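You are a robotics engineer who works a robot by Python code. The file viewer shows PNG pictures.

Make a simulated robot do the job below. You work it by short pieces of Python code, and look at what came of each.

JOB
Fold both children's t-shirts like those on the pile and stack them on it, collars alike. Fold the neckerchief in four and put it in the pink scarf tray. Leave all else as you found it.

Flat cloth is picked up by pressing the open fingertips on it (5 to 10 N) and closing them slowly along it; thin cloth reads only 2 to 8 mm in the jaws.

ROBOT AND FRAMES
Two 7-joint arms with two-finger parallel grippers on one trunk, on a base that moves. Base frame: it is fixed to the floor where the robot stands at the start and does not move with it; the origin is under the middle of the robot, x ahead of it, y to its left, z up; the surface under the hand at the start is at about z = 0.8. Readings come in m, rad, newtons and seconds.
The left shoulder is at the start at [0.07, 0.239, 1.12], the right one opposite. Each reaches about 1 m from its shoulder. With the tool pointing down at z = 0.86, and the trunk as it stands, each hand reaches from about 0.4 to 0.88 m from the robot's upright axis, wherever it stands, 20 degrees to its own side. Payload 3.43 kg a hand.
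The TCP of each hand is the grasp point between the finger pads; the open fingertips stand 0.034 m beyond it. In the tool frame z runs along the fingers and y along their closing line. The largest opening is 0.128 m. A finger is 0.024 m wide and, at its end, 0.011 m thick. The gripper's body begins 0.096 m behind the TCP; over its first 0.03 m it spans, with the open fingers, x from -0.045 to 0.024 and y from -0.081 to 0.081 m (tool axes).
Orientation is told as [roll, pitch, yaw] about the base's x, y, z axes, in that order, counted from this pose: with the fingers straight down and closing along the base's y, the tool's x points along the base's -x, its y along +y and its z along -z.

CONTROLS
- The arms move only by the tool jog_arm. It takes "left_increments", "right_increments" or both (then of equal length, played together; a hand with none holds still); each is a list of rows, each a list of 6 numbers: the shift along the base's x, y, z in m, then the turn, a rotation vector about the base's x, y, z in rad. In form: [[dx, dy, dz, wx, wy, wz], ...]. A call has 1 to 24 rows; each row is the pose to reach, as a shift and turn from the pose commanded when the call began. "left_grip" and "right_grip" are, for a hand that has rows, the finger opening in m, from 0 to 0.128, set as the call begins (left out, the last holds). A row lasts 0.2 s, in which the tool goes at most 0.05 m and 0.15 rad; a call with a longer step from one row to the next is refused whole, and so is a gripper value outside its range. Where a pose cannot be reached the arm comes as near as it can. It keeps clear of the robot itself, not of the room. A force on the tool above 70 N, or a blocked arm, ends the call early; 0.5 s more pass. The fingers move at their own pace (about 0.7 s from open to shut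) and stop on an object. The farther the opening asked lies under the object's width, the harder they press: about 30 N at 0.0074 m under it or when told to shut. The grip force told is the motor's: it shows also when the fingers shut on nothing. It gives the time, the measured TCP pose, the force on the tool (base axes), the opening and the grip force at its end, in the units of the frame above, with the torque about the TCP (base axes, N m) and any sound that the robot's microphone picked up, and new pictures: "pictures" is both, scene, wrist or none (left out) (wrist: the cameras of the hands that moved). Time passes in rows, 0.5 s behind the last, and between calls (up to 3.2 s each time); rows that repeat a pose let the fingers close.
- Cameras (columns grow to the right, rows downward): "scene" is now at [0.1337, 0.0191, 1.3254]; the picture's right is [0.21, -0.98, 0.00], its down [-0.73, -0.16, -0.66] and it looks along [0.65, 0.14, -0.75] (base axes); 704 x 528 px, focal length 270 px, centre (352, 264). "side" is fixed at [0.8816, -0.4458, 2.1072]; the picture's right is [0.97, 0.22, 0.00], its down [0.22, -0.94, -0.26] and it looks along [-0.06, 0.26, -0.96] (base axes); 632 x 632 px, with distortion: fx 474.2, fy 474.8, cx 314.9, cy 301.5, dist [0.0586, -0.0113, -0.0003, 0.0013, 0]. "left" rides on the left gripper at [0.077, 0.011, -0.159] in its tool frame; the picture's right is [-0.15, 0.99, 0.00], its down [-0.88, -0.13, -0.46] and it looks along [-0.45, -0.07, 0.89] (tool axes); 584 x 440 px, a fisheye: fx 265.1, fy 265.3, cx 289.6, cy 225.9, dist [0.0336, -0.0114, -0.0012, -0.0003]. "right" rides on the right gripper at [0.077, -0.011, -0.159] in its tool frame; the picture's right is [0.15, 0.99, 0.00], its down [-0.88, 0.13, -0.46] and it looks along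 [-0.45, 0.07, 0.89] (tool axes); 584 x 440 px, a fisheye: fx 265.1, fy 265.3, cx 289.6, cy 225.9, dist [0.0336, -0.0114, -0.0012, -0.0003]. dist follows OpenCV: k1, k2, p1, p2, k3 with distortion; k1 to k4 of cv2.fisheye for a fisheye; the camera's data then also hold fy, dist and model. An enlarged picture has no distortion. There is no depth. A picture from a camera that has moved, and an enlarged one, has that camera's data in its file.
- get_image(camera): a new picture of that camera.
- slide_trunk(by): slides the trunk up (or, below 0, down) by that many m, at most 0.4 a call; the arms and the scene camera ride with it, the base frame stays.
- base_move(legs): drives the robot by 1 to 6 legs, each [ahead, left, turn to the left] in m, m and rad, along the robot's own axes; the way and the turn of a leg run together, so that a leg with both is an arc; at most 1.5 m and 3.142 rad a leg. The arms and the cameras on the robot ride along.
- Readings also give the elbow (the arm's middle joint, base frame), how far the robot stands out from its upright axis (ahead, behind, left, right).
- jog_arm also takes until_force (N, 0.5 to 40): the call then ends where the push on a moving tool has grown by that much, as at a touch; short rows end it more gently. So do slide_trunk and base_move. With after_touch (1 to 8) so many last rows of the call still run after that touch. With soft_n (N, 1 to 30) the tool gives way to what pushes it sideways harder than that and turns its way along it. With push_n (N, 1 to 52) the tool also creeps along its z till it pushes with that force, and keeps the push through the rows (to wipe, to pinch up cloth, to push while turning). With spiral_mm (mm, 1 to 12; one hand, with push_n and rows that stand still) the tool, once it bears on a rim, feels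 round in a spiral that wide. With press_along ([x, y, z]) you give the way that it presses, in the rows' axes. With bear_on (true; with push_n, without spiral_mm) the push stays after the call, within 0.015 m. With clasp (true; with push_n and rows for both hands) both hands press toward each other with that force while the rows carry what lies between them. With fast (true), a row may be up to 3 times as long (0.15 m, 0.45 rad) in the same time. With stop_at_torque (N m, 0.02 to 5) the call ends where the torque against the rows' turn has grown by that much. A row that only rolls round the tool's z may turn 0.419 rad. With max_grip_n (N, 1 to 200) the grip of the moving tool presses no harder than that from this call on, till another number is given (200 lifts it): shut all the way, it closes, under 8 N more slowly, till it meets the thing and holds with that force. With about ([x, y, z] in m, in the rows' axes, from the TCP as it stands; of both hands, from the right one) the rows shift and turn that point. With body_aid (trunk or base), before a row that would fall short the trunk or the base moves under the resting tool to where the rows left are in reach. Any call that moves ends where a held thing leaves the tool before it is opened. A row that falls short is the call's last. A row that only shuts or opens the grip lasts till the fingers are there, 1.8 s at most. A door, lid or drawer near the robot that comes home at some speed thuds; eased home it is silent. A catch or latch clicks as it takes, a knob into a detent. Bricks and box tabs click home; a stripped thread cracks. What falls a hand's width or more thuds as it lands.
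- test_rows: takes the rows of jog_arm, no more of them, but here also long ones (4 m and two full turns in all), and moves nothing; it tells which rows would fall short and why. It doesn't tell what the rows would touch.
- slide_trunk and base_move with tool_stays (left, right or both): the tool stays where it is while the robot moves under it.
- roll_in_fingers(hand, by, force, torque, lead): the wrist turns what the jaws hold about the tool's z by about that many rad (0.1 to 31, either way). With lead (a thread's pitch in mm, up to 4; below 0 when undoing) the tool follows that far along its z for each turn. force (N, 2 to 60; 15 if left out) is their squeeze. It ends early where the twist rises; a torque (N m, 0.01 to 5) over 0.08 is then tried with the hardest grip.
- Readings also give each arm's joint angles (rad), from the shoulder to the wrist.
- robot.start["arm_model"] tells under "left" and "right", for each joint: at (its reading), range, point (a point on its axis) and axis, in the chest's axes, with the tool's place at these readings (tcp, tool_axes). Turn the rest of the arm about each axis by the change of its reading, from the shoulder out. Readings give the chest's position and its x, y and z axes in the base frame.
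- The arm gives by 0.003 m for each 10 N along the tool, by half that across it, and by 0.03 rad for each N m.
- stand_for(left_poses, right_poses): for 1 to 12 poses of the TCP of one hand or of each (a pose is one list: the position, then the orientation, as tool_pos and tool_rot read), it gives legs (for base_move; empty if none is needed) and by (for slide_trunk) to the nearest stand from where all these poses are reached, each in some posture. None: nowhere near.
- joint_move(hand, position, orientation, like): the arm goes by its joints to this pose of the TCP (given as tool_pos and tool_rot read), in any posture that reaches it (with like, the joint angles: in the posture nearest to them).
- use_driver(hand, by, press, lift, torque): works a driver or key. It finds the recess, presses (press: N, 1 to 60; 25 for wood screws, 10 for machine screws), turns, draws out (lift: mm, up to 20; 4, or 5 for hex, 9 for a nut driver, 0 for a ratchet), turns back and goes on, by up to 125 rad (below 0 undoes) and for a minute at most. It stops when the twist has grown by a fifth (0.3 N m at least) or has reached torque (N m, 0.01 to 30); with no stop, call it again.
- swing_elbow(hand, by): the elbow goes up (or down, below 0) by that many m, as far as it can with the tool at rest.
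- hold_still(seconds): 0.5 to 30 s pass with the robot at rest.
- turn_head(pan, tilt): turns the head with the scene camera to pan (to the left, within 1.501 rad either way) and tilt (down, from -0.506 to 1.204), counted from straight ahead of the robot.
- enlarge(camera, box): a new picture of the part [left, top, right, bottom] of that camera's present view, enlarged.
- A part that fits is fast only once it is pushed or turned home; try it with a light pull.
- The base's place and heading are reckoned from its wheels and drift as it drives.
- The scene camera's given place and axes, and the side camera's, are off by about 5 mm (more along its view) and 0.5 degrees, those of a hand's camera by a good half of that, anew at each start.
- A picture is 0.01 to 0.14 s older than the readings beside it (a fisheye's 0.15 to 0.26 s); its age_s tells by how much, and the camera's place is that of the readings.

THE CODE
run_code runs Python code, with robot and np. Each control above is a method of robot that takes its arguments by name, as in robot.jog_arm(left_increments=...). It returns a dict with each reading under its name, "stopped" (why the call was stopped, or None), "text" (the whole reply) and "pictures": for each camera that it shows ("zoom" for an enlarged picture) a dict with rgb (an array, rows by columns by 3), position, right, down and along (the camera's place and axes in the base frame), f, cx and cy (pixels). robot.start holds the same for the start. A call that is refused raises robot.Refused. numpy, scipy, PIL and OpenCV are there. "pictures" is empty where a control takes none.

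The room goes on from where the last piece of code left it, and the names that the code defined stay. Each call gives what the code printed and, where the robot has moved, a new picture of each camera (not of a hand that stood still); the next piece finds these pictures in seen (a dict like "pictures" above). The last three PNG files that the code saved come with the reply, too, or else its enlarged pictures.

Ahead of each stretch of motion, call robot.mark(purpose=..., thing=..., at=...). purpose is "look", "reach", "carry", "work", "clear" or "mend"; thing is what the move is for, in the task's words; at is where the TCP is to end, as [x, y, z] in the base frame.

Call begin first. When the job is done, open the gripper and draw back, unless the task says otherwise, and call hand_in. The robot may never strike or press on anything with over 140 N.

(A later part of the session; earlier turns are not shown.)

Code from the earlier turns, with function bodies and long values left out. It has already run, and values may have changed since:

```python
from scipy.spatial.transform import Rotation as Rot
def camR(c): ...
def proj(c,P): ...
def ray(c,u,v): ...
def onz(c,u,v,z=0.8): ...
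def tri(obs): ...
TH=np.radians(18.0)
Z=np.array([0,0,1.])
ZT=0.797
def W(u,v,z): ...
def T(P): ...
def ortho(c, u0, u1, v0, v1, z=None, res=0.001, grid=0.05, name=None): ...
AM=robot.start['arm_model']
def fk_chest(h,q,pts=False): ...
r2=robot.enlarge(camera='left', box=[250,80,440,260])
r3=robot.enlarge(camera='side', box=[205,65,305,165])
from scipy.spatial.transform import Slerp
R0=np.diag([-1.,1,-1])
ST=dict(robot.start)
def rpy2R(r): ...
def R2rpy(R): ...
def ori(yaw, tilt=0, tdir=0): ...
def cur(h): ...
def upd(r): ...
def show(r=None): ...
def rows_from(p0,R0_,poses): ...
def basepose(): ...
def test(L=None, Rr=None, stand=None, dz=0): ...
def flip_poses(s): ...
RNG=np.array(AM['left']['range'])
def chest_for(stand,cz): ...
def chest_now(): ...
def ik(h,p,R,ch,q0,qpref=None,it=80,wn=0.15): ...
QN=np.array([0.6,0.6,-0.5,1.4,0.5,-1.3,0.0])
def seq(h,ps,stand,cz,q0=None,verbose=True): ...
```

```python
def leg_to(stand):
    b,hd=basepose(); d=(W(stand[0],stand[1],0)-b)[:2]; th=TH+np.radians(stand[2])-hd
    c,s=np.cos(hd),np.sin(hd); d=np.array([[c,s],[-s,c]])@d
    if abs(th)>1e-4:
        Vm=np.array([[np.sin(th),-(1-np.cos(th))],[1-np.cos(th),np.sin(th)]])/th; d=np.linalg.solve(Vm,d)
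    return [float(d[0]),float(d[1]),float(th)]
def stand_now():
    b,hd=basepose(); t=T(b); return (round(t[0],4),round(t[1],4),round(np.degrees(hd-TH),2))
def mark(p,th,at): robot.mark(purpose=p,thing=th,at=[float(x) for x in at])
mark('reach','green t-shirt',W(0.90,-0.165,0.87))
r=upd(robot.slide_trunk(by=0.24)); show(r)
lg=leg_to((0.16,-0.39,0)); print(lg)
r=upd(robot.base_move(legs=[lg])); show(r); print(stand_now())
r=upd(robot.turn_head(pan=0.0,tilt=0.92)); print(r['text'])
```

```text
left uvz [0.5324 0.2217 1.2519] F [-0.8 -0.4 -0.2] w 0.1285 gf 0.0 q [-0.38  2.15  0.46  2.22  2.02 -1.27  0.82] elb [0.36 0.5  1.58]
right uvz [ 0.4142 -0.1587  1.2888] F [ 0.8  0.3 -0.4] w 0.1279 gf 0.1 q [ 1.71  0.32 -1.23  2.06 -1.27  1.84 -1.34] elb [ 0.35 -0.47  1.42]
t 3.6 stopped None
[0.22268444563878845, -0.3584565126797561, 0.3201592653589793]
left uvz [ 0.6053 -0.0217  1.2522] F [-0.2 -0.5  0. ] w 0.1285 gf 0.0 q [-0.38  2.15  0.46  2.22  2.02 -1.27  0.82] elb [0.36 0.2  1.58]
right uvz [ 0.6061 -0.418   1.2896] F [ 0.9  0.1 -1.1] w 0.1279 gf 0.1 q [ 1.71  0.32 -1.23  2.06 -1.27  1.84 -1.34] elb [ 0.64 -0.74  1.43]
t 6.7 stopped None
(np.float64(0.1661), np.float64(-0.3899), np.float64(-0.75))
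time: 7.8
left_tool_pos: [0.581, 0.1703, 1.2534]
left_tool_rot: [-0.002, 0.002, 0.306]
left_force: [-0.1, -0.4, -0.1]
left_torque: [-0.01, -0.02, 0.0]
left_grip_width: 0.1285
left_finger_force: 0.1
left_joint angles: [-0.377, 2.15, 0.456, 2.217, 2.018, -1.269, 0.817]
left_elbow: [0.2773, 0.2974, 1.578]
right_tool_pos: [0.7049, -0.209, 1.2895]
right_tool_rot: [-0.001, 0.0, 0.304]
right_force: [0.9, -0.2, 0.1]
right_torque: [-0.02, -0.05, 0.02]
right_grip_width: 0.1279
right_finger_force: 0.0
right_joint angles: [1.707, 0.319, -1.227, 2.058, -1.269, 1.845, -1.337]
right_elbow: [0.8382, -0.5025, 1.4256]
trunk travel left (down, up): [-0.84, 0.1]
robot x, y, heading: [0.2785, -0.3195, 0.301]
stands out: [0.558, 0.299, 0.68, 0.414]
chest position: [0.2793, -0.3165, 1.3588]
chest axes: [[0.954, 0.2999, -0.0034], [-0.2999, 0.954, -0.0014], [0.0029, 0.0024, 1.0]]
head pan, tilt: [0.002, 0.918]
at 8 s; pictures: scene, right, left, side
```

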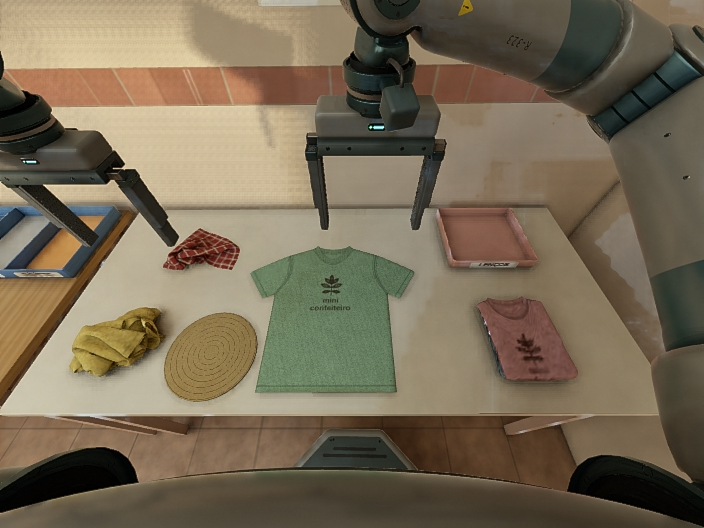

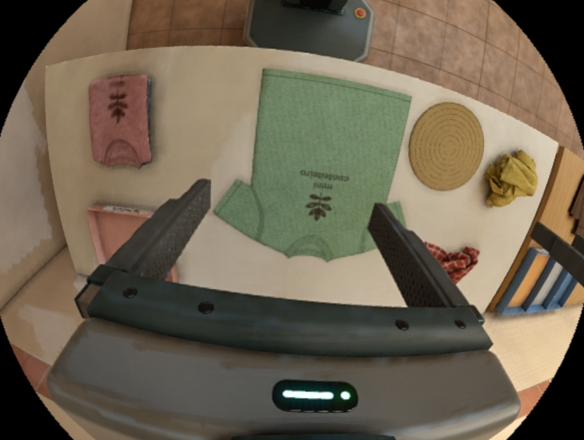

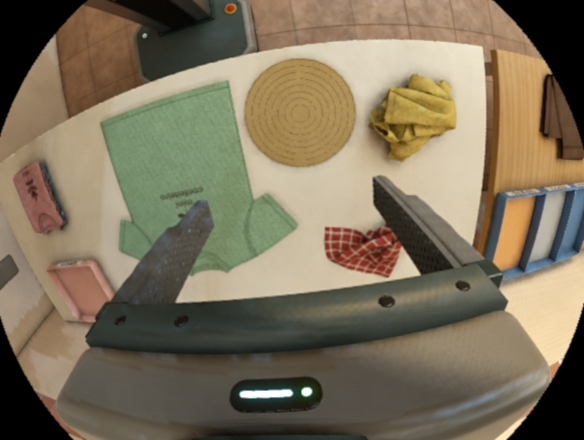

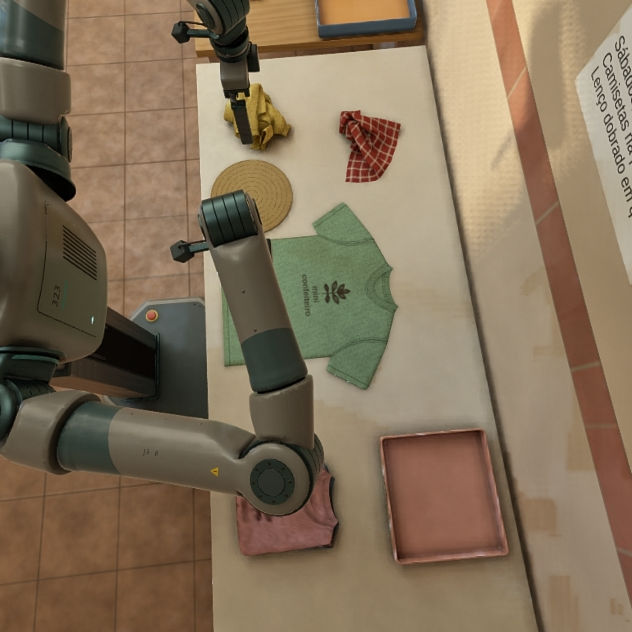

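```python
def zoomtop(cam,u0,u1,v0,v1,z=None,res=0.001,grid=0.05,name=None,c0=None):
    z=ZT if z is None else z
    c=c0 or robot.get_image(camera=cam)['pictures'][cam]
    px=proj(c,np.array([W(a,b,z) for a in np.linspace(u0,u1,5) for b in np.linspace(v0,v1,5)]))
    H,Wd=c['rgb'].shape[:2]
    box=[int(max(0,px[:,0].min()-2)),int(max(0,px[:,1].min()-2)),int(min(Wd,px[:,0].max()+3)),int(min(H,px[:,1].max()+3))]
    zc=robot.enlarge(camera=cam,box=box)['pictures']['zoom']
    ortho(zc,u0,u1,v0,v1,z,res,grid,name); return zc
S1=dict(seen)
a=zoomtop('scene',0.40,1.05,-0.68,0.05,name='a.png')
ortho(seen['right'],0.40,1.05,-0.68,0.05,name='b.png')
ortho(seen['left'],0.40,1.05,-0.68,0.05,name='c.png');
```

```text
at 8 s; pictures: a.png, b.png, c.png
```

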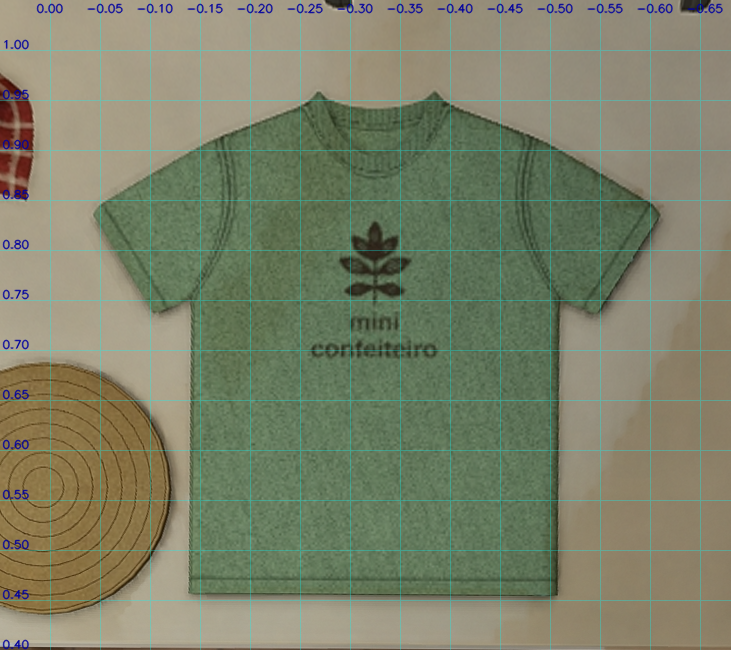

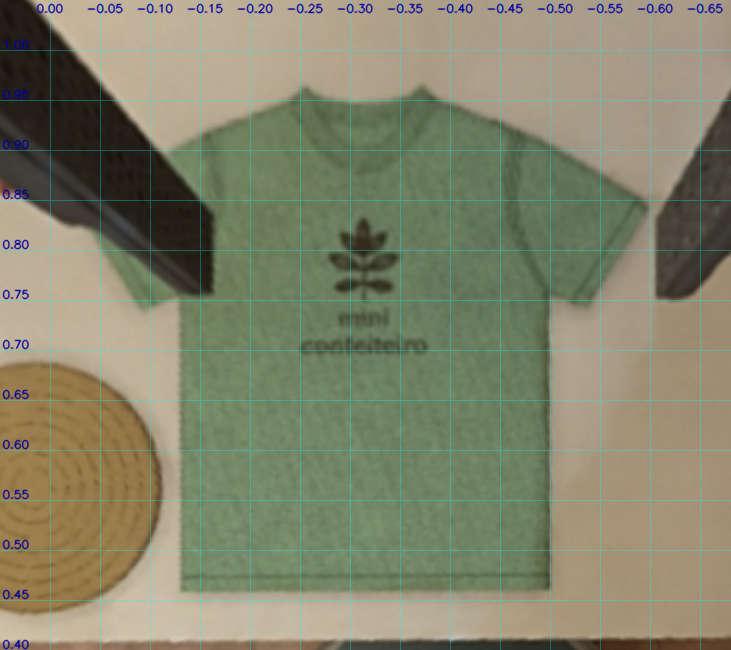

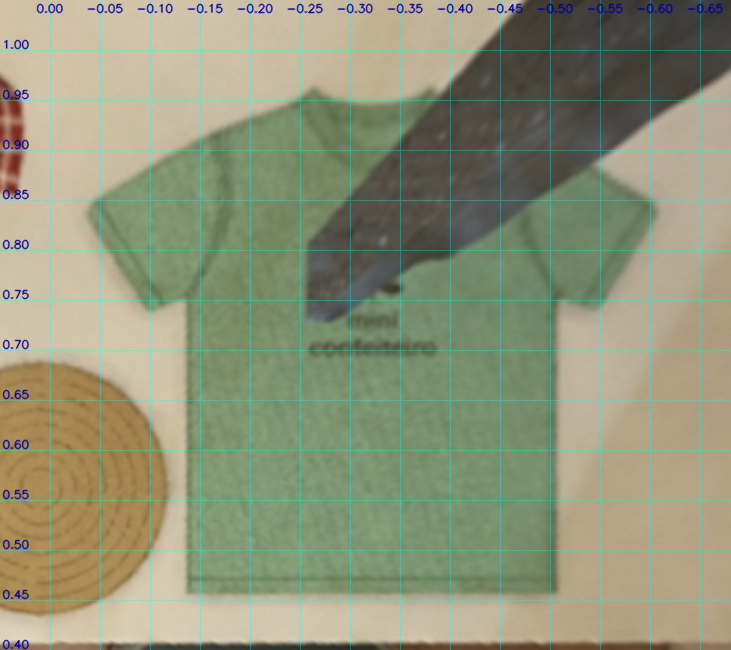

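```python
def jpath(h,q1,n=11):
    c,M=chest_now(); q0=np.array(ST[h+'_joint angles'])
    for s in np.linspace(0,1,n):
        t,Rq,P,A=fk_chest(h,q0+(q1-q0)*s,True)
        print(round(s,1),'tcp',T(M@t+c).round(2),'wrist',T(M@P[5]+c).round(2),'elb',T(M@P[3]+c).round(2))
G={}
for h,s in(('right',-1),('left',1)):
    p=W(0.875,-0.319+0.152*s,0.95); R=ori(-90*s)
    q,e,er,P=ik(h,p,R,chest_now(),QN,np.array([0.6,0.5,-0.6,1.4,0.6,-1.3,0])); print(h,q,e,er); G[h]=(p,R,q); jpath(h,q)
```

```text
right [ 0.923   0.0636 -0.6834  1.1194  0.5873 -1.8462 -0.9856] 1.3877787807814457e-17 2.9613545530866115e-16
0.0 tcp [ 0.6  -0.42  1.29] wrist [ 0.6  -0.42  1.53] elb [ 0.64 -0.74  1.43]
0.1 tcp [ 0.56 -0.32  1.32] wrist [ 0.64 -0.41  1.52] elb [ 0.65 -0.73  1.4 ]
0.2 tcp [ 0.55 -0.25  1.39] wrist [ 0.67 -0.41  1.51] elb [ 0.65 -0.72  1.36]
0.3 tcp [ 0.6  -0.2   1.48] wrist [ 0.71 -0.41  1.49] elb [ 0.65 -0.71  1.33]
0.4 tcp [ 0.71 -0.2   1.55] wrist [ 0.74 -0.42  1.47] elb [ 0.65 -0.7   1.3 ]
0.5 tcp [ 0.84 -0.23  1.56] wrist [ 0.78 -0.42  1.44] elb [ 0.65 -0.69  1.27]
0.6 tcp [ 0.97 -0.29  1.49] wrist [ 0.81 -0.43  1.4 ] elb [ 0.64 -0.68  1.24]
0.7 tcp [ 1.05 -0.36  1.36] wrist [ 0.83 -0.44  1.36] elb [ 0.63 -0.67  1.21]
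0.8 tcp [ 1.06 -0.41  1.2 ] wrist [ 0.85 -0.45  1.31] elb [ 0.62 -0.66  1.18]
0.9 tcp [ 0.99 -0.45  1.05] wrist [ 0.87 -0.46  1.25] elb [ 0.61 -0.65  1.15]
1.0 tcp [ 0.88 -0.47  0.95] wrist [ 0.87 -0.47  1.19] elb [ 0.59 -0.64  1.12]
left [ 0.8587  0.2963 -0.5725  1.2436  0.6418 -1.8793 -1.1317] 3.7238012298709097e-16 3.9227846678335376e-16
0.0 tcp [ 0.6  -0.02  1.26] wrist [ 0.6  -0.02  1.49] elb [0.36 0.2  1.58]
0.1 tcp [0.63 0.06 1.25] wrist [0.6  0.06 1.49] elb [0.31 0.24 1.52]
0.2 tcp [0.64 0.12 1.23] wrist [0.59 0.13 1.46] elb [0.28 0.27 1.45]
0.3 tcp [0.65 0.18 1.19] wrist [0.6  0.19 1.42] elb [0.27 0.28 1.37]
0.4 tcp [0.67 0.2  1.13] wrist [0.61 0.22 1.36] elb [0.28 0.27 1.3 ]
0.5 tcp [0.69 0.2  1.06] wrist [0.64 0.22 1.29] elb [0.31 0.25 1.22]
0.6 tcp [0.72 0.16 1.  ] wrist [0.68 0.19 1.23] elb [0.35 0.22 1.16]
0.7 tcp [0.76 0.1  0.96] wrist [0.73 0.14 1.19] elb [0.4  0.17 1.12]
0.8 tcp [0.8  0.02 0.93] wrist [0.79 0.06 1.16] elb [0.46 0.1  1.1 ]
0.9 tcp [ 0.84 -0.07  0.93] wrist [ 0.84 -0.05  1.16] elb [0.52 0.03 1.09]
1.0 tcp [ 0.88 -0.17  0.95] wrist [ 0.88 -0.17  1.19] elb [ 0.57 -0.04  1.11]
at 8 s; pictures: none, as the robot has not moved
```

```python
QP=np.array([0.6,0.5,-0.6,1.4,0.6,-1.3,0])
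for h,s,uvz in(('left',1,(0.80,-0.13,1.0)),('right',-1,(0.76,-0.50,1.02))):
    p=W(*uvz); R=ori(-90*s)
    q,e,er,P=ik(h,p,R,chest_now(),QN,np.array([0.6,0.7,-0.6,1.4,0.8,-1.3,0])); print(h,q,e,er)
    mark('reach','green t-shirt',p)
    try:
        r=upd(robot.joint_move(hand=h,position=list(map(float,p)),orientation=list(map(float,R2rpy(R))),like=list(map(float,q)))); show(r)
    except robot.Refused as e:
        print('refused',e)
```

```text
left [ 0.821   0.522  -0.6541  1.6248  0.8978 -1.9871 -0.9108] 0.0002249197926189799 0.0009542963354879939
left uvz [ 0.8008 -0.1306  0.9992] F [-0.2 -1.3 -0.7] w 0.1285 gf 0.1 q [ 0.9   0.61 -0.82  1.64  1.03 -1.89 -0.82] elb [0.54 0.07 1.15]
right uvz [ 0.6059 -0.417   1.2895] F [ 0.  -0.2 -0.6] w 0.1279 gf 0.0 q [ 1.71  0.32 -1.23  2.06 -1.27  1.84 -1.33] elb [ 0.64 -0.74  1.43]
t 13.4 stopped None
right [ 0.9517  0.3545 -0.9262  1.7197  1.0046 -1.9871 -0.5312] 0.00028465266641052923 0.001207984209625111
left uvz [ 0.7978 -0.1296  0.9996] F [0.9 0.4 0.8] w 0.1285 gf 0.2 q [ 0.9   0.6  -0.81  1.65  1.03 -1.89 -0.82] elb [0.54 0.07 1.14]
right uvz [ 0.7596 -0.4998  1.0203] F [-0.8  0.3  0.5] w 0.1279 gf 0.0 q [ 1.05  0.42 -1.09  1.74  1.13 -1.87 -0.45] elb [ 0.59 -0.78  1.17]
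t 20.4 stopped None
at 20 s; pictures: scene, right, left, side
```

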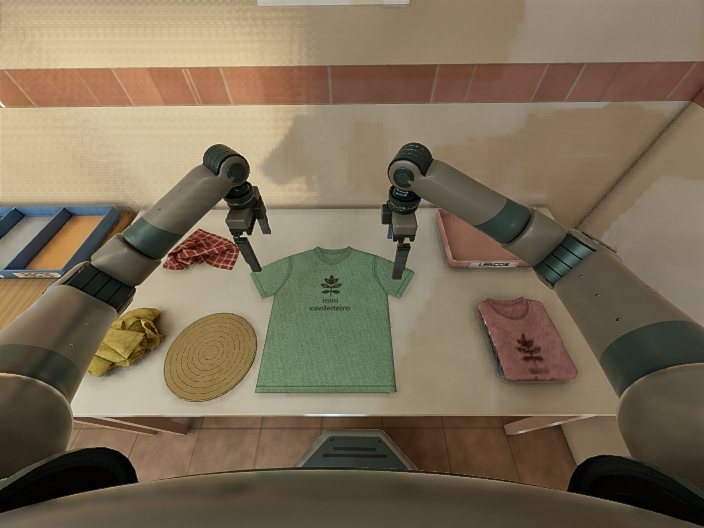

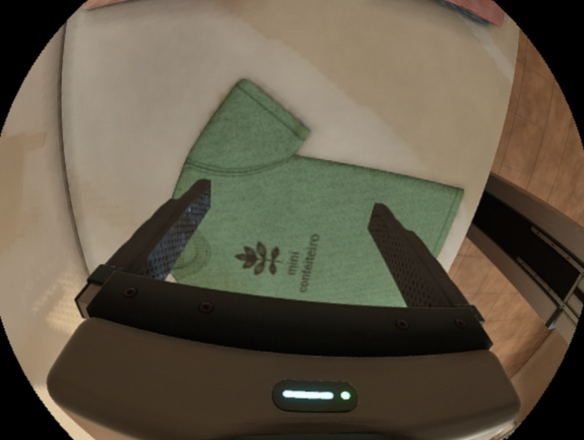

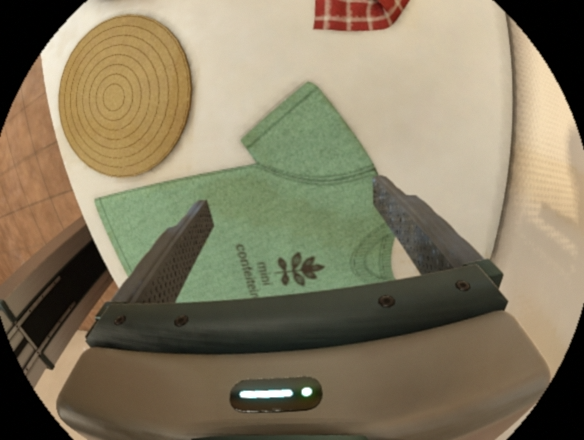

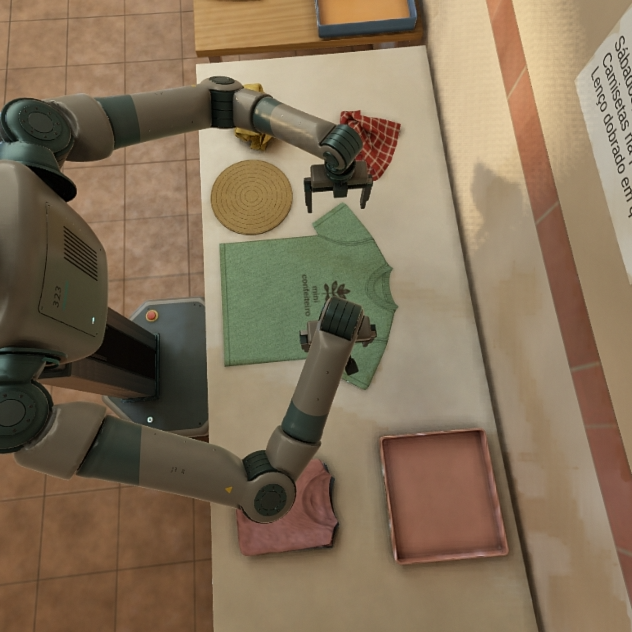

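```python
from scipy.interpolate import CubicSpline, PchipInterpolator
def sample(paths,step=0.04,rstep=0.12,n=None,ease=True,linear=False):
    # paths: dict hand -> list of (p,R) incl. start; same count for both hands. returns dict hand -> poses (without start)
    K=len(next(iter(paths.values())))
    d=np.zeros(K-1)
    for ps in paths.values():
        d=np.maximum(d,[max(np.linalg.norm(ps[i+1][0]-ps[i][0])/step,np.linalg.norm(Rot.from_matrix(ps[i+1][1]@ps[i][1].T).as_rotvec())/rstep,1e-3) for i in range(K-1)])
    s=np.r_[0,np.cumsum(d)]
    F={}
    for h,ps in paths.items():
        P=np.array([T(p) for p,R in ps]); sl=Slerp(s,Rot.from_matrix([R for p,R in ps]))
        f=(lambda x,P=P:np.stack([np.interp(x,s,P[:,k]) for k in range(3)],-1)) if (linear or K==2) else PchipInterpolator(s,P)
        F[h]=(f,sl)
    xs=np.linspace(0,s[-1],400); dd=np.zeros(399)
    for f,sl in F.values():
        r=sl(xs); dd=np.maximum(dd,np.maximum(np.linalg.norm(np.diff(f(xs),axis=0),axis=1)/step,(r[1:]*r[:-1].inv()).magnitude()/rstep))
    L=np.r_[0,np.cumsum(dd+1e-9)]
    N=n or max(1,int(np.ceil(L[-1]+(1.0 if ease else 0))))
    w=np.ones(N)
    if ease and N>=3: w[0]=0.55; w[-1]=0.45
    x=np.clip(np.interp(np.cumsum(w)/w.sum()*L[-1],L,xs),0,s[-1])
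    return {h:[(W(*p),R) for p,R in zip(f(x),sl(x).as_matrix())] for h,(f,sl) in F.items()}
def go(L=None,R=None,lg=None,rg=None,step=0.04,rstep=0.12,n=None,ease=True,linear=False,hold=0,dry=False,quiet=False,**kw):
    paths={h:[cur(h)]+list(ps) for h,ps in(('left',L),('right',R)) if ps is not None}
    S=sample(paths,step,rstep,n,ease,linear)
    for h in S: S[h]+= [S[h][-1]]*hold
    N=len(next(iter(S.values())))
    if dry:
        idx=np.unique(np.linspace(0,N-1,min(N,24)).round().astype(int))
        print(N,'rows;',robot.test_rows(**{h+'_increments':rows_from(*cur(h),[S[h][i] for i in idx]) for h in S})['text']); return
    nch=int(np.ceil(N/24)); cuts=np.linspace(0,N,nch+1).round().astype(int)
    for a,b in zip(cuts[:-1],cuts[1:]):
        k=dict(kw)
        for h in S: k[h+'_increments']=rows_from(*cur(h),S[h][a:b])
        if lg is not None and 'left' in S: k['left_grip']=lg
        if rg is not None and 'right' in S: k['right_grip']=rg
        r=upd(robot.jog_arm(**k))
        if r['stopped']: break
    if not quiet or r['stopped']: show(r)
    extra=[l for l in r['text'].split('\n') if l.split(':')[0] not in KNOWN]
    if extra: print('  >>',extra)
    return r
KNOWN=set(robot.start.keys())
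def P_(u,v,z,yaw,tilt=0,tdir=0): return (W(u,v,z),ori(yaw,tilt,tdir))
ortho(seen['right'],0.70,1.0,-0.65,-0.3,res=0.0006,name='b.png')
ortho(seen['left'],0.70,1.0,-0.35,0.0,res=0.0006,name='c.png');
def fp(s):
    y=-90*s; d=0.152*s; a=-0.319+d; b=-0.44+d
    return [P_(0.885,a,0.86,y),P_(0.885,a,0.83,y),P_(0.80,a,1.1,y,20),P_(0.86,(a+b)/2,1.33,y,45),P_(1.06,b,1.33,y,58),P_(0.85,b,1.1,y,30),P_(0.6,b,0.87,y,5),P_(0.52,b,0.84,y,0)]
go(fp(1),fp(-1),dry=True)
```

```text
45 rows; every row is in reach
at 20 s; pictures: scene, side, b.png, c.png
```

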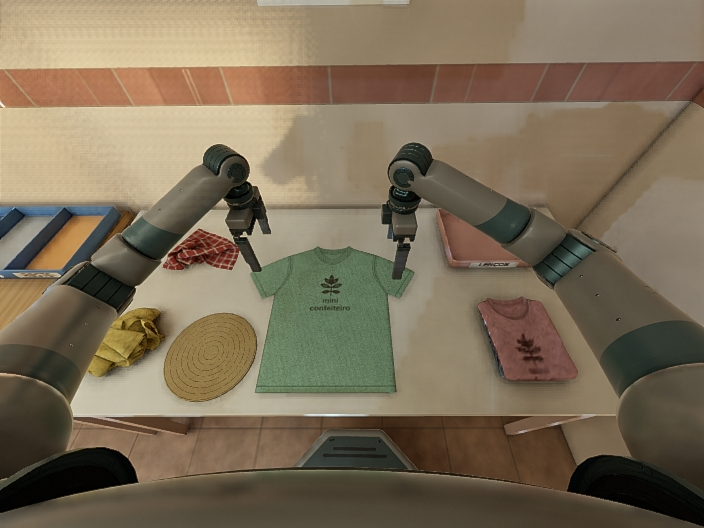

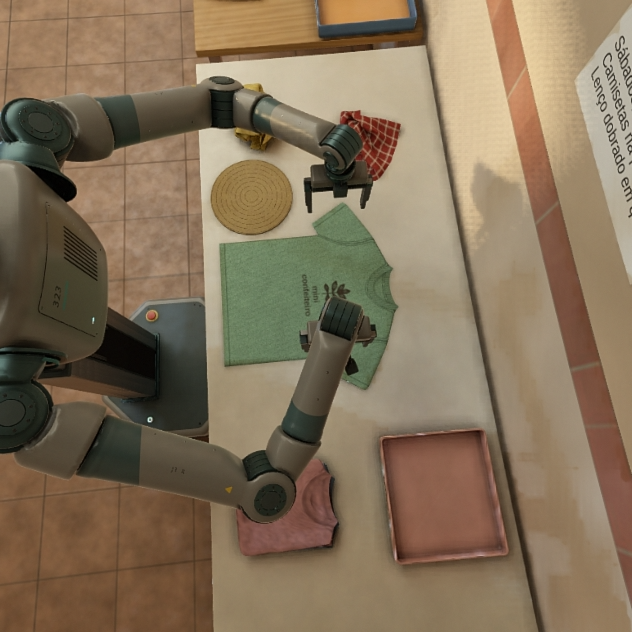

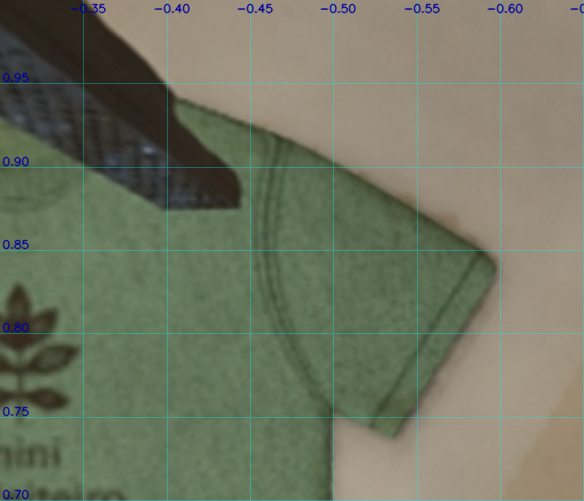

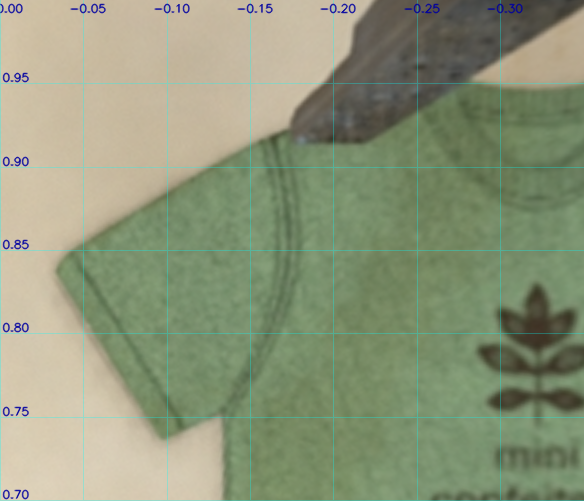

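```python
def still(hs,n=3,lg=None,rg=None,quiet=False,**kw):
    k=dict(kw)
    for h in hs: k[h+'_increments']=[[0.0]*6]*n
    if lg is not None and 'left' in hs: k['left_grip']=lg
    if rg is not None and 'right' in hs: k['right_grip']=rg
    r=upd(robot.jog_arm(**k))
    if not quiet: show(r)
    extra=[l for l in r['text'].split('\n') if l.split(':')[0] not in KNOWN]
    if extra: print('  >>',extra)
    return r
B=('left','right')
mark('reach','green t-shirt',W(0.888,-0.162,0.832))
r=go([P_(0.88,-0.16,0.89,-90),P_(0.888,-0.162,0.843,-90)],[P_(0.88,-0.473,0.89,90),P_(0.888,-0.471,0.843,90)],lg=0.04,rg=0.04)
r=still(B,4,push_n=7)
```

```text
left uvz [ 0.8894 -0.1642  0.8447] F [ 0.  -0.1 -0.2] w 0.0399 gf 0.0 q [ 0.96  0.37 -1.04  1.    0.94 -1.47 -1.06] elb [ 0.58 -0.03  1.14]
right uvz [ 0.8914 -0.4701  0.8411] F [-0.9  0.7 -0.9] w 0.0395 gf 0.0 q [ 1.05  0.11 -1.23  0.82  1.   -1.4  -0.91] elb [ 0.61 -0.65  1.15]
t 22.5 stopped None
  >> ["left joints allow a turn about the tool's z of: [1.92, -4.887]", "right joints allow a turn about the tool's z of: [4.363, -2.094]"]
left uvz [ 0.891  -0.164   0.8364] F [0.6 0.1 5.9] w 0.0399 gf 0.1 q [ 0.95  0.36 -1.04  0.96  0.94 -1.45 -1.08] elb [ 0.58 -0.03  1.13]
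right uvz [ 0.891  -0.4699  0.8358] F [0.7 0.1 7.3] w 0.0395 gf 0.1 q [ 1.04  0.1  -1.23  0.78  1.   -1.39 -0.92] elb [ 0.61 -0.65  1.15]
t 23.5 stopped None
  >> ['left_mean force: [0.25, -0.18, 0.49]', 'right_mean force: [0.21, -0.12, 3.13]', "left joints allow a turn about the tool's z of: [1.92, -4.887]", "right joints allow a turn about the tool's z of: [4.189, -2.094]"]
at 24 s; pictures: scene, right, left, side
```

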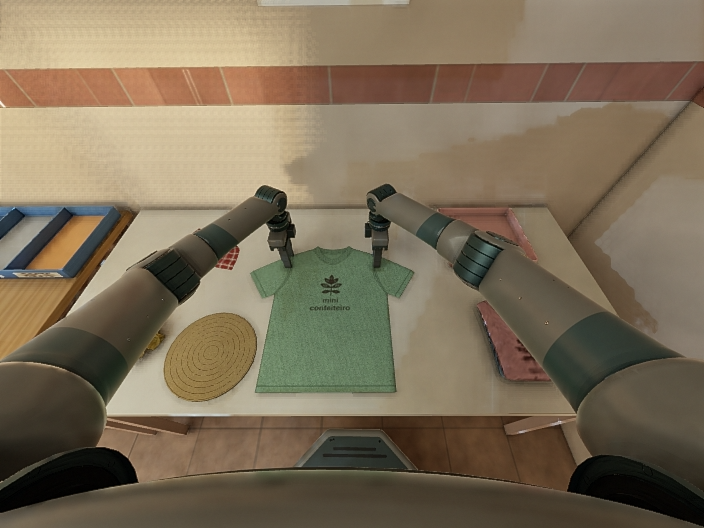

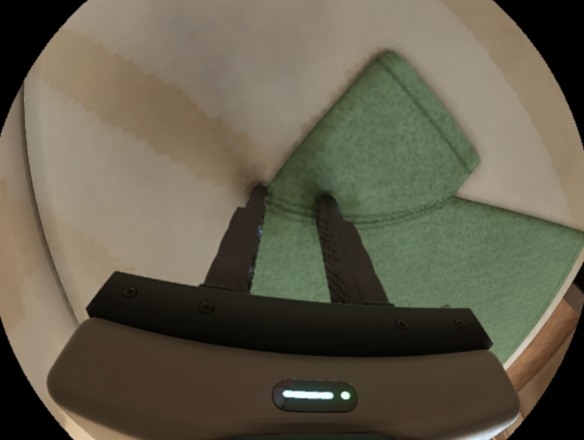

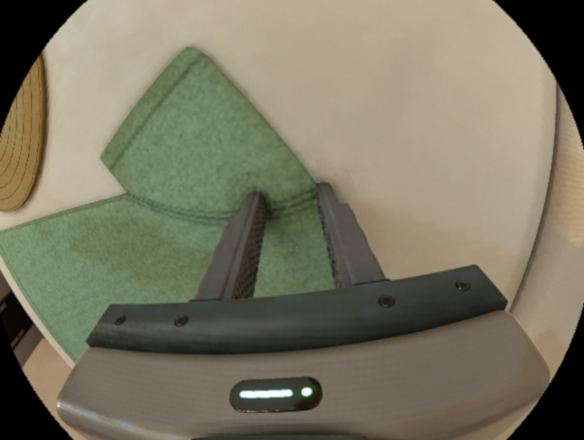

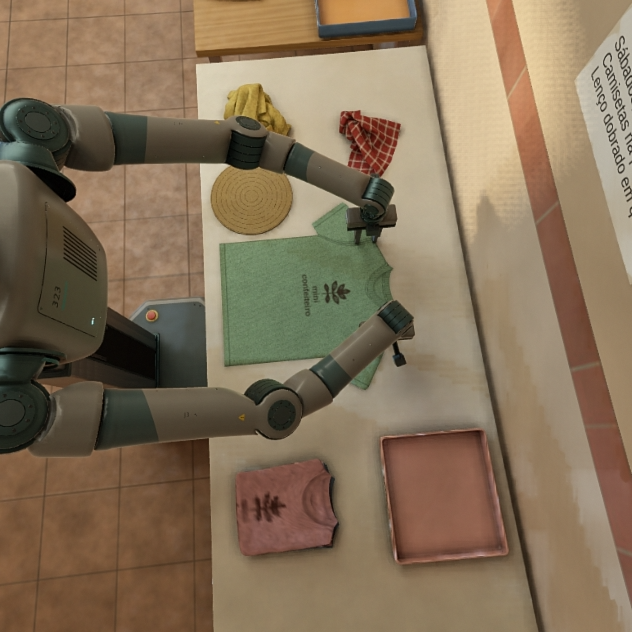

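```python
ZT=0.801
KNOWN|={'left_mean force','right_mean force',"left joints allow a turn about the tool's z of","right joints allow a turn about the tool's z of"}
mark('reach','green t-shirt',cur('left')[0])
r=still(B,6,lg=0.0,rg=0.0,push_n=7,max_grip_n=25)
a=robot.enlarge(camera='left',box=[200,120,400,300]); b=robot.enlarge(camera='right',box=[190,120,390,300])
```

```text
left uvz [ 0.8911 -0.1643  0.836 ] F [-0.5  0.4  7.4] w 0.0038 gf 28.5 q [ 0.95  0.36 -1.03  0.96  0.94 -1.45 -1.08] elb [ 0.58 -0.03  1.13]
right uvz [ 0.8911 -0.4698  0.836 ] F [-0.6  1.5  5.8] w 0.0039 gf 29.8 q [ 1.04  0.1  -1.23  0.79  1.   -1.39 -0.92] elb [ 0.61 -0.65  1.15]
t 26.3 stopped None
at 26 s; pictures: scene, right, left, side, 033_zoom.png, 034_zoom.png
```

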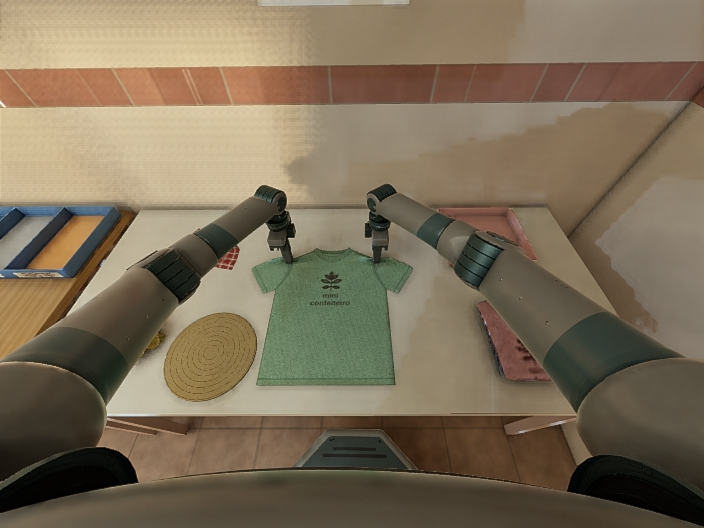

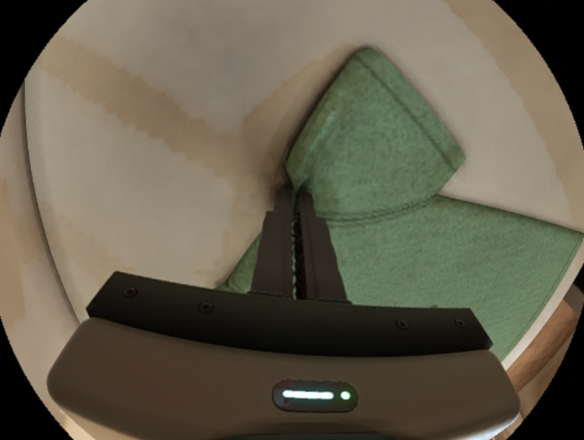

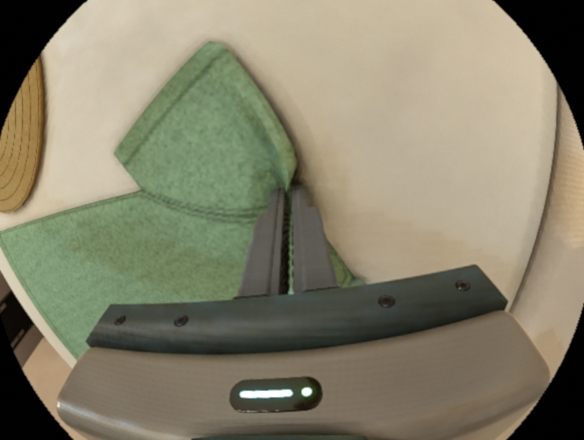

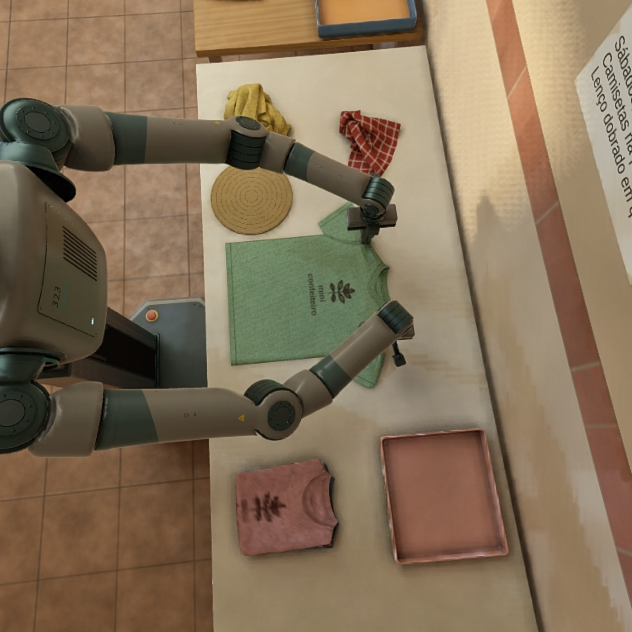

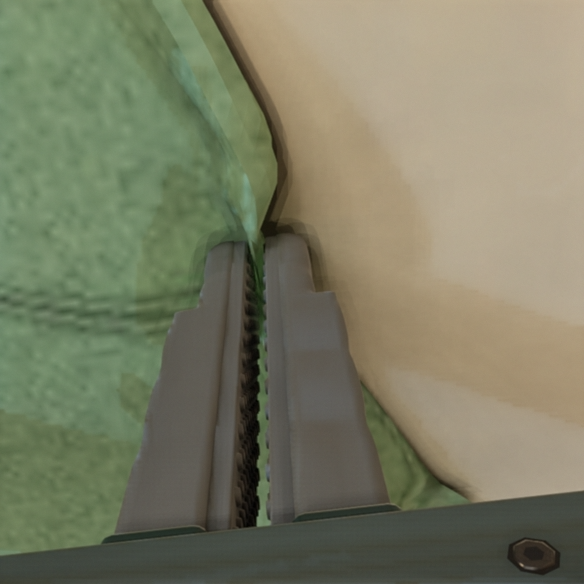

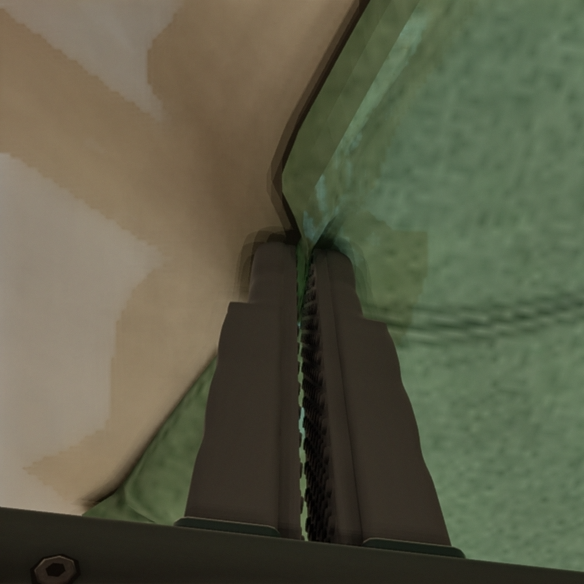

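```python
def fp1(s):
    y=-90*s; d=0.153*s; a=-0.317+d; b=-0.435+d
    return [P_(0.888,a,0.90,y,0),P_(0.89,a-0.03,1.10,y,22),P_(0.96,b+0.02,1.27,y,45),P_(1.05,b,1.295,y,56)]
mark('carry','green t-shirt',W(1.05,-0.282,1.295))
r=go(fp1(1),fp1(-1),step=0.035)
```

```text
left uvz [ 1.0486 -0.2789  1.2896] F [ 0.6 -1.7 -0.5] w 0.0037 gf 28.0 q [ 1.35  0.32 -0.97  1.41  0.48 -1.4  -0.72] elb [ 0.65 -0.05  1.28]
right uvz [ 1.0486 -0.5898  1.2936] F [-0.6  0.8  0.6] w 0.0035 gf 29.9 q [ 1.4   0.49 -1.08  1.44  0.63 -1.27 -0.74] elb [ 0.62 -0.81  1.31]
t 31.0 stopped None
at 31 s; pictures: scene, right, left, side
```

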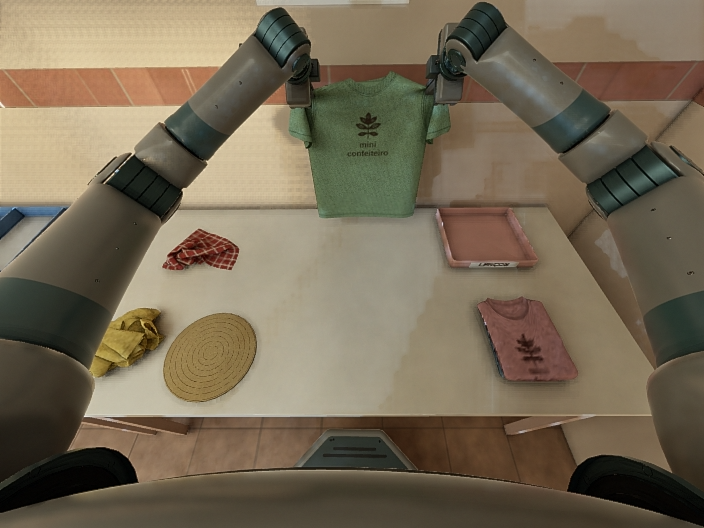

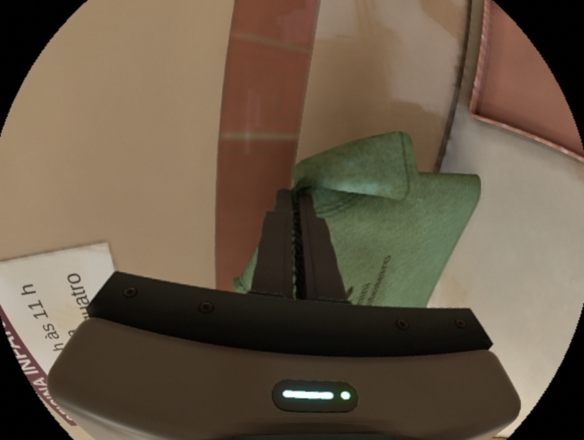

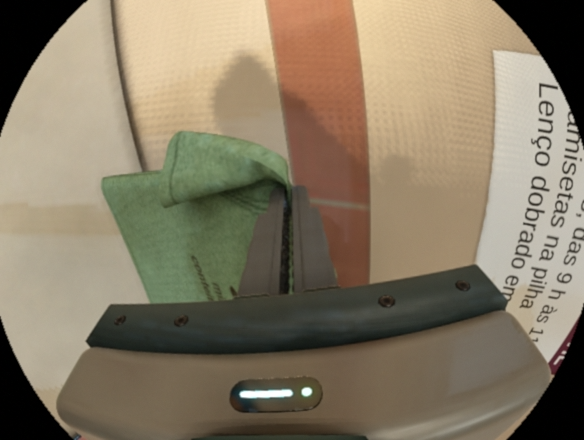

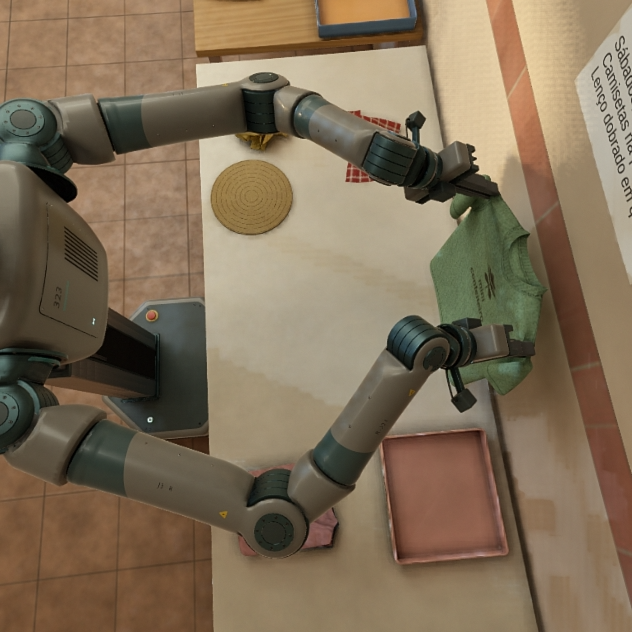

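```python
a=robot.enlarge(camera='scene',box=[260,50,480,230])['pictures']['zoom']; b=robot.enlarge(camera='side',box=[380,170,600,410])['pictures']['zoom']
print(T(tri([(seen['scene'],319,217),(seen['left'],103,179)])[0]),T(tri([(seen['scene'],413,215),(seen['right'],479,176)])[0]))
print(T(tri([(seen['scene'],289,136),(seen['left'],172,133)])[0]))
```

```text
[ 1.0639 -0.2673  0.8425] [ 1.0549 -0.6201  0.8638]
[ 1.0589 -0.2135  1.1609]
at 33 s; pictures: 038_zoom.png, 039_zoom.png
```

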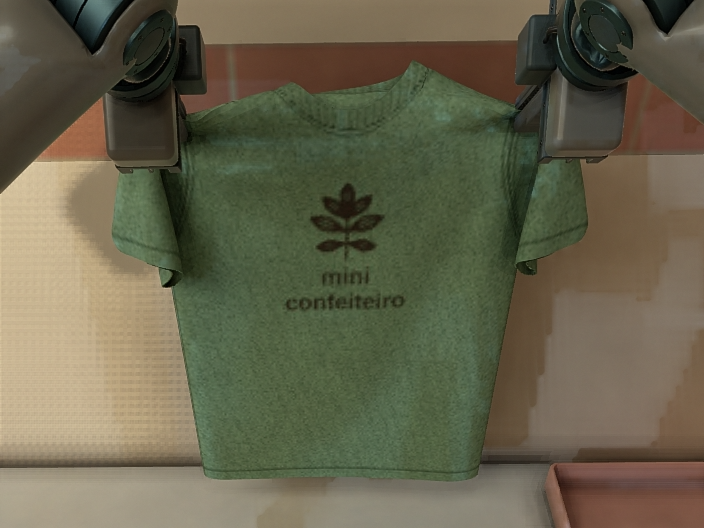

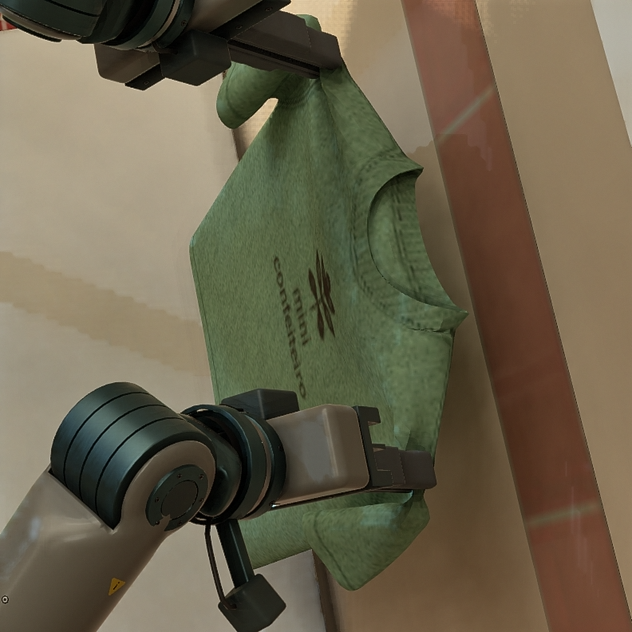

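```python
def tipP(u,v,z,yaw,tilt=0,tdir=0):
    R=ori(yaw,tilt,tdir); return (W(u,v,z)-0.034*R[:,2],R)
def tip(h):
    p,R=cur(h); return T(p+0.034*R[:,2])
def fp2(s):
    y=-90*s; b=-0.435+0.154*s
    return [tipP(1.055,b,1.225,y,55),tipP(0.98,b,1.16,y,52),tipP(0.80,b,1.0,y,45),tipP(0.64,b,0.875,y,38),tipP(0.535,b,0.812,y,32)]
print(tip('left'),tip('right'))
go(fp2(1),fp2(-1),step=0.035,dry=True)
```

```text
[ 1.0767 -0.2787  1.2704] [ 1.0767 -0.5898  1.2746]
22 rows; every row is in reach
at 33 s; pictures: scene, side
```

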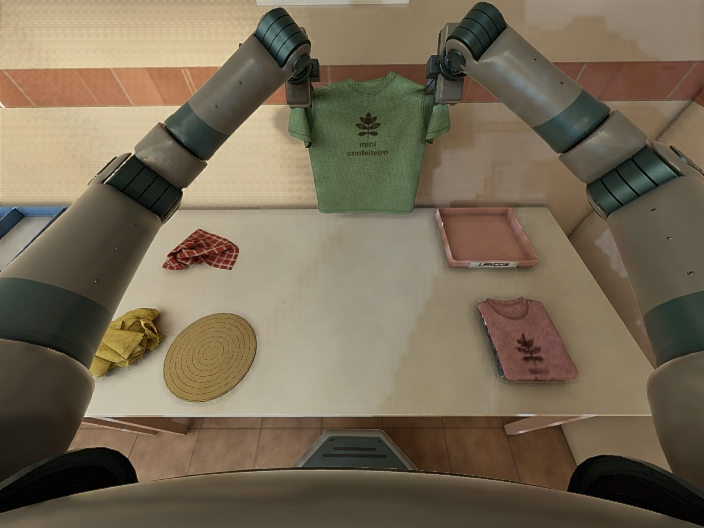

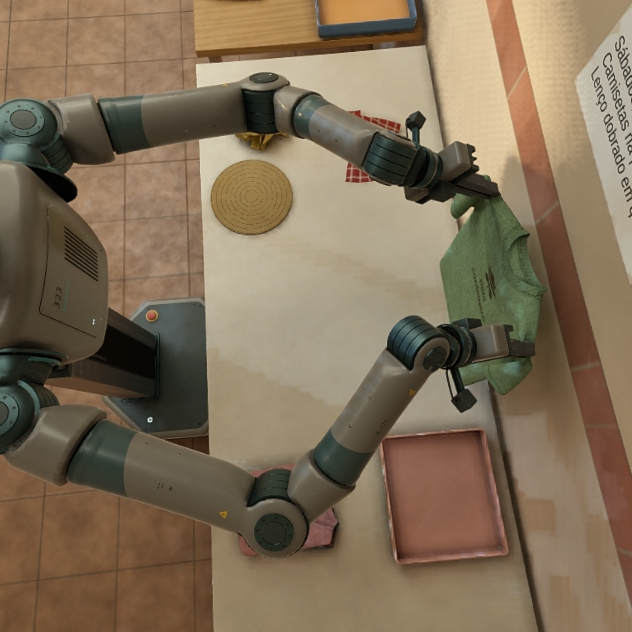

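```python
mark('carry','green t-shirt',fp2(1)[-1][0])
r=go(fp2(1),fp2(-1),step=0.035)
print(tip('left'),tip('right'))
```

```text
left uvz [ 0.5181 -0.2815  0.8435] F [-0.3 -0.9  0.7] w 0.0036 gf 27.9 q [ 0.37  0.58 -1.46  2.32 -0.14 -1.72 -0.11] elb [0.38 0.06 1.01]
right uvz [ 0.5179 -0.5899  0.8391] F [0.2 1.3 1.6] w 0.0035 gf 29.8 q [ 0.39  0.82 -1.48  2.37 -0.11 -1.53 -0.07] elb [ 0.35 -0.92  1.07]
t 38.0 stopped None
[ 0.5362 -0.2815  0.8147] [ 0.536  -0.59    0.8103]
at 38 s; pictures: scene, right, left, side
```

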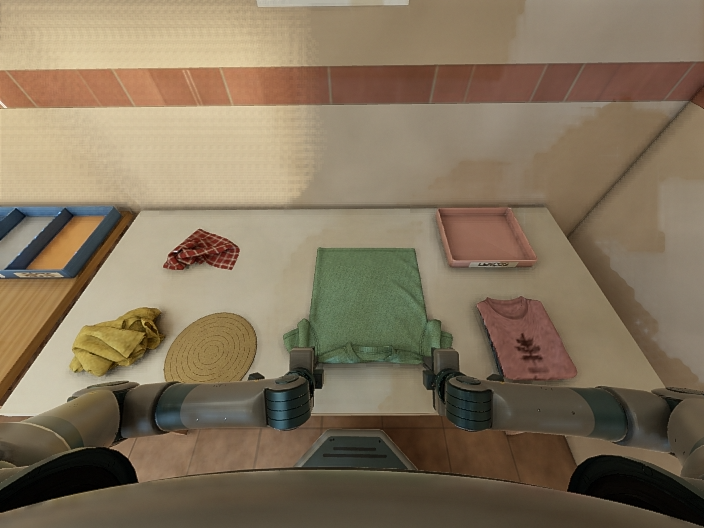

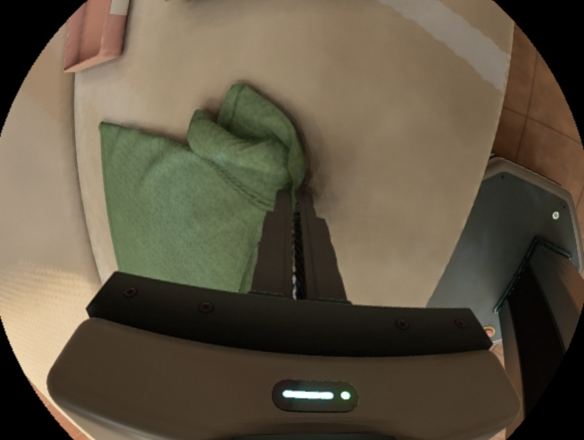

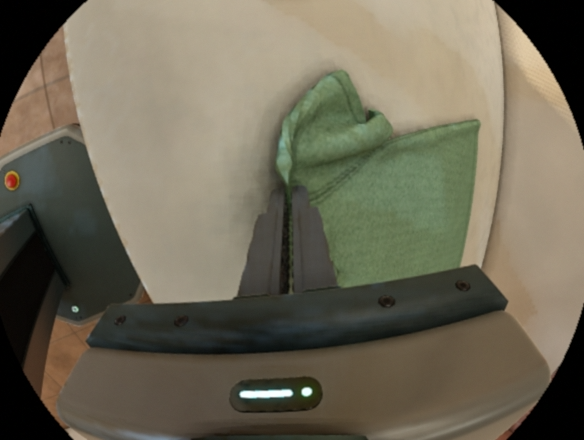

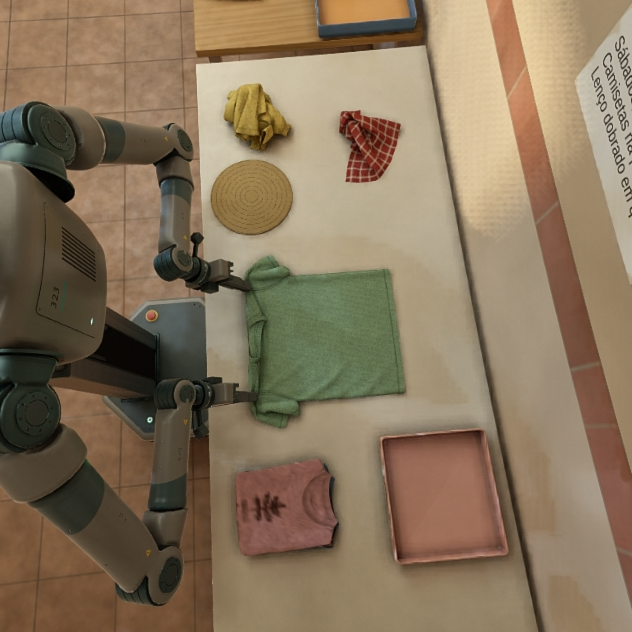

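```python
b=robot.enlarge(camera='side',box=[190,250,370,430])['pictures']['zoom']
a=robot.enlarge(camera='scene',box=[270,290,470,410])['pictures']['zoom']
c=robot.enlarge(camera='left',box=[220,50,440,300])['pictures']['zoom']
```

```text
at 38 s; pictures: 044_zoom.png, 045_zoom.png, 046_zoom.png
```

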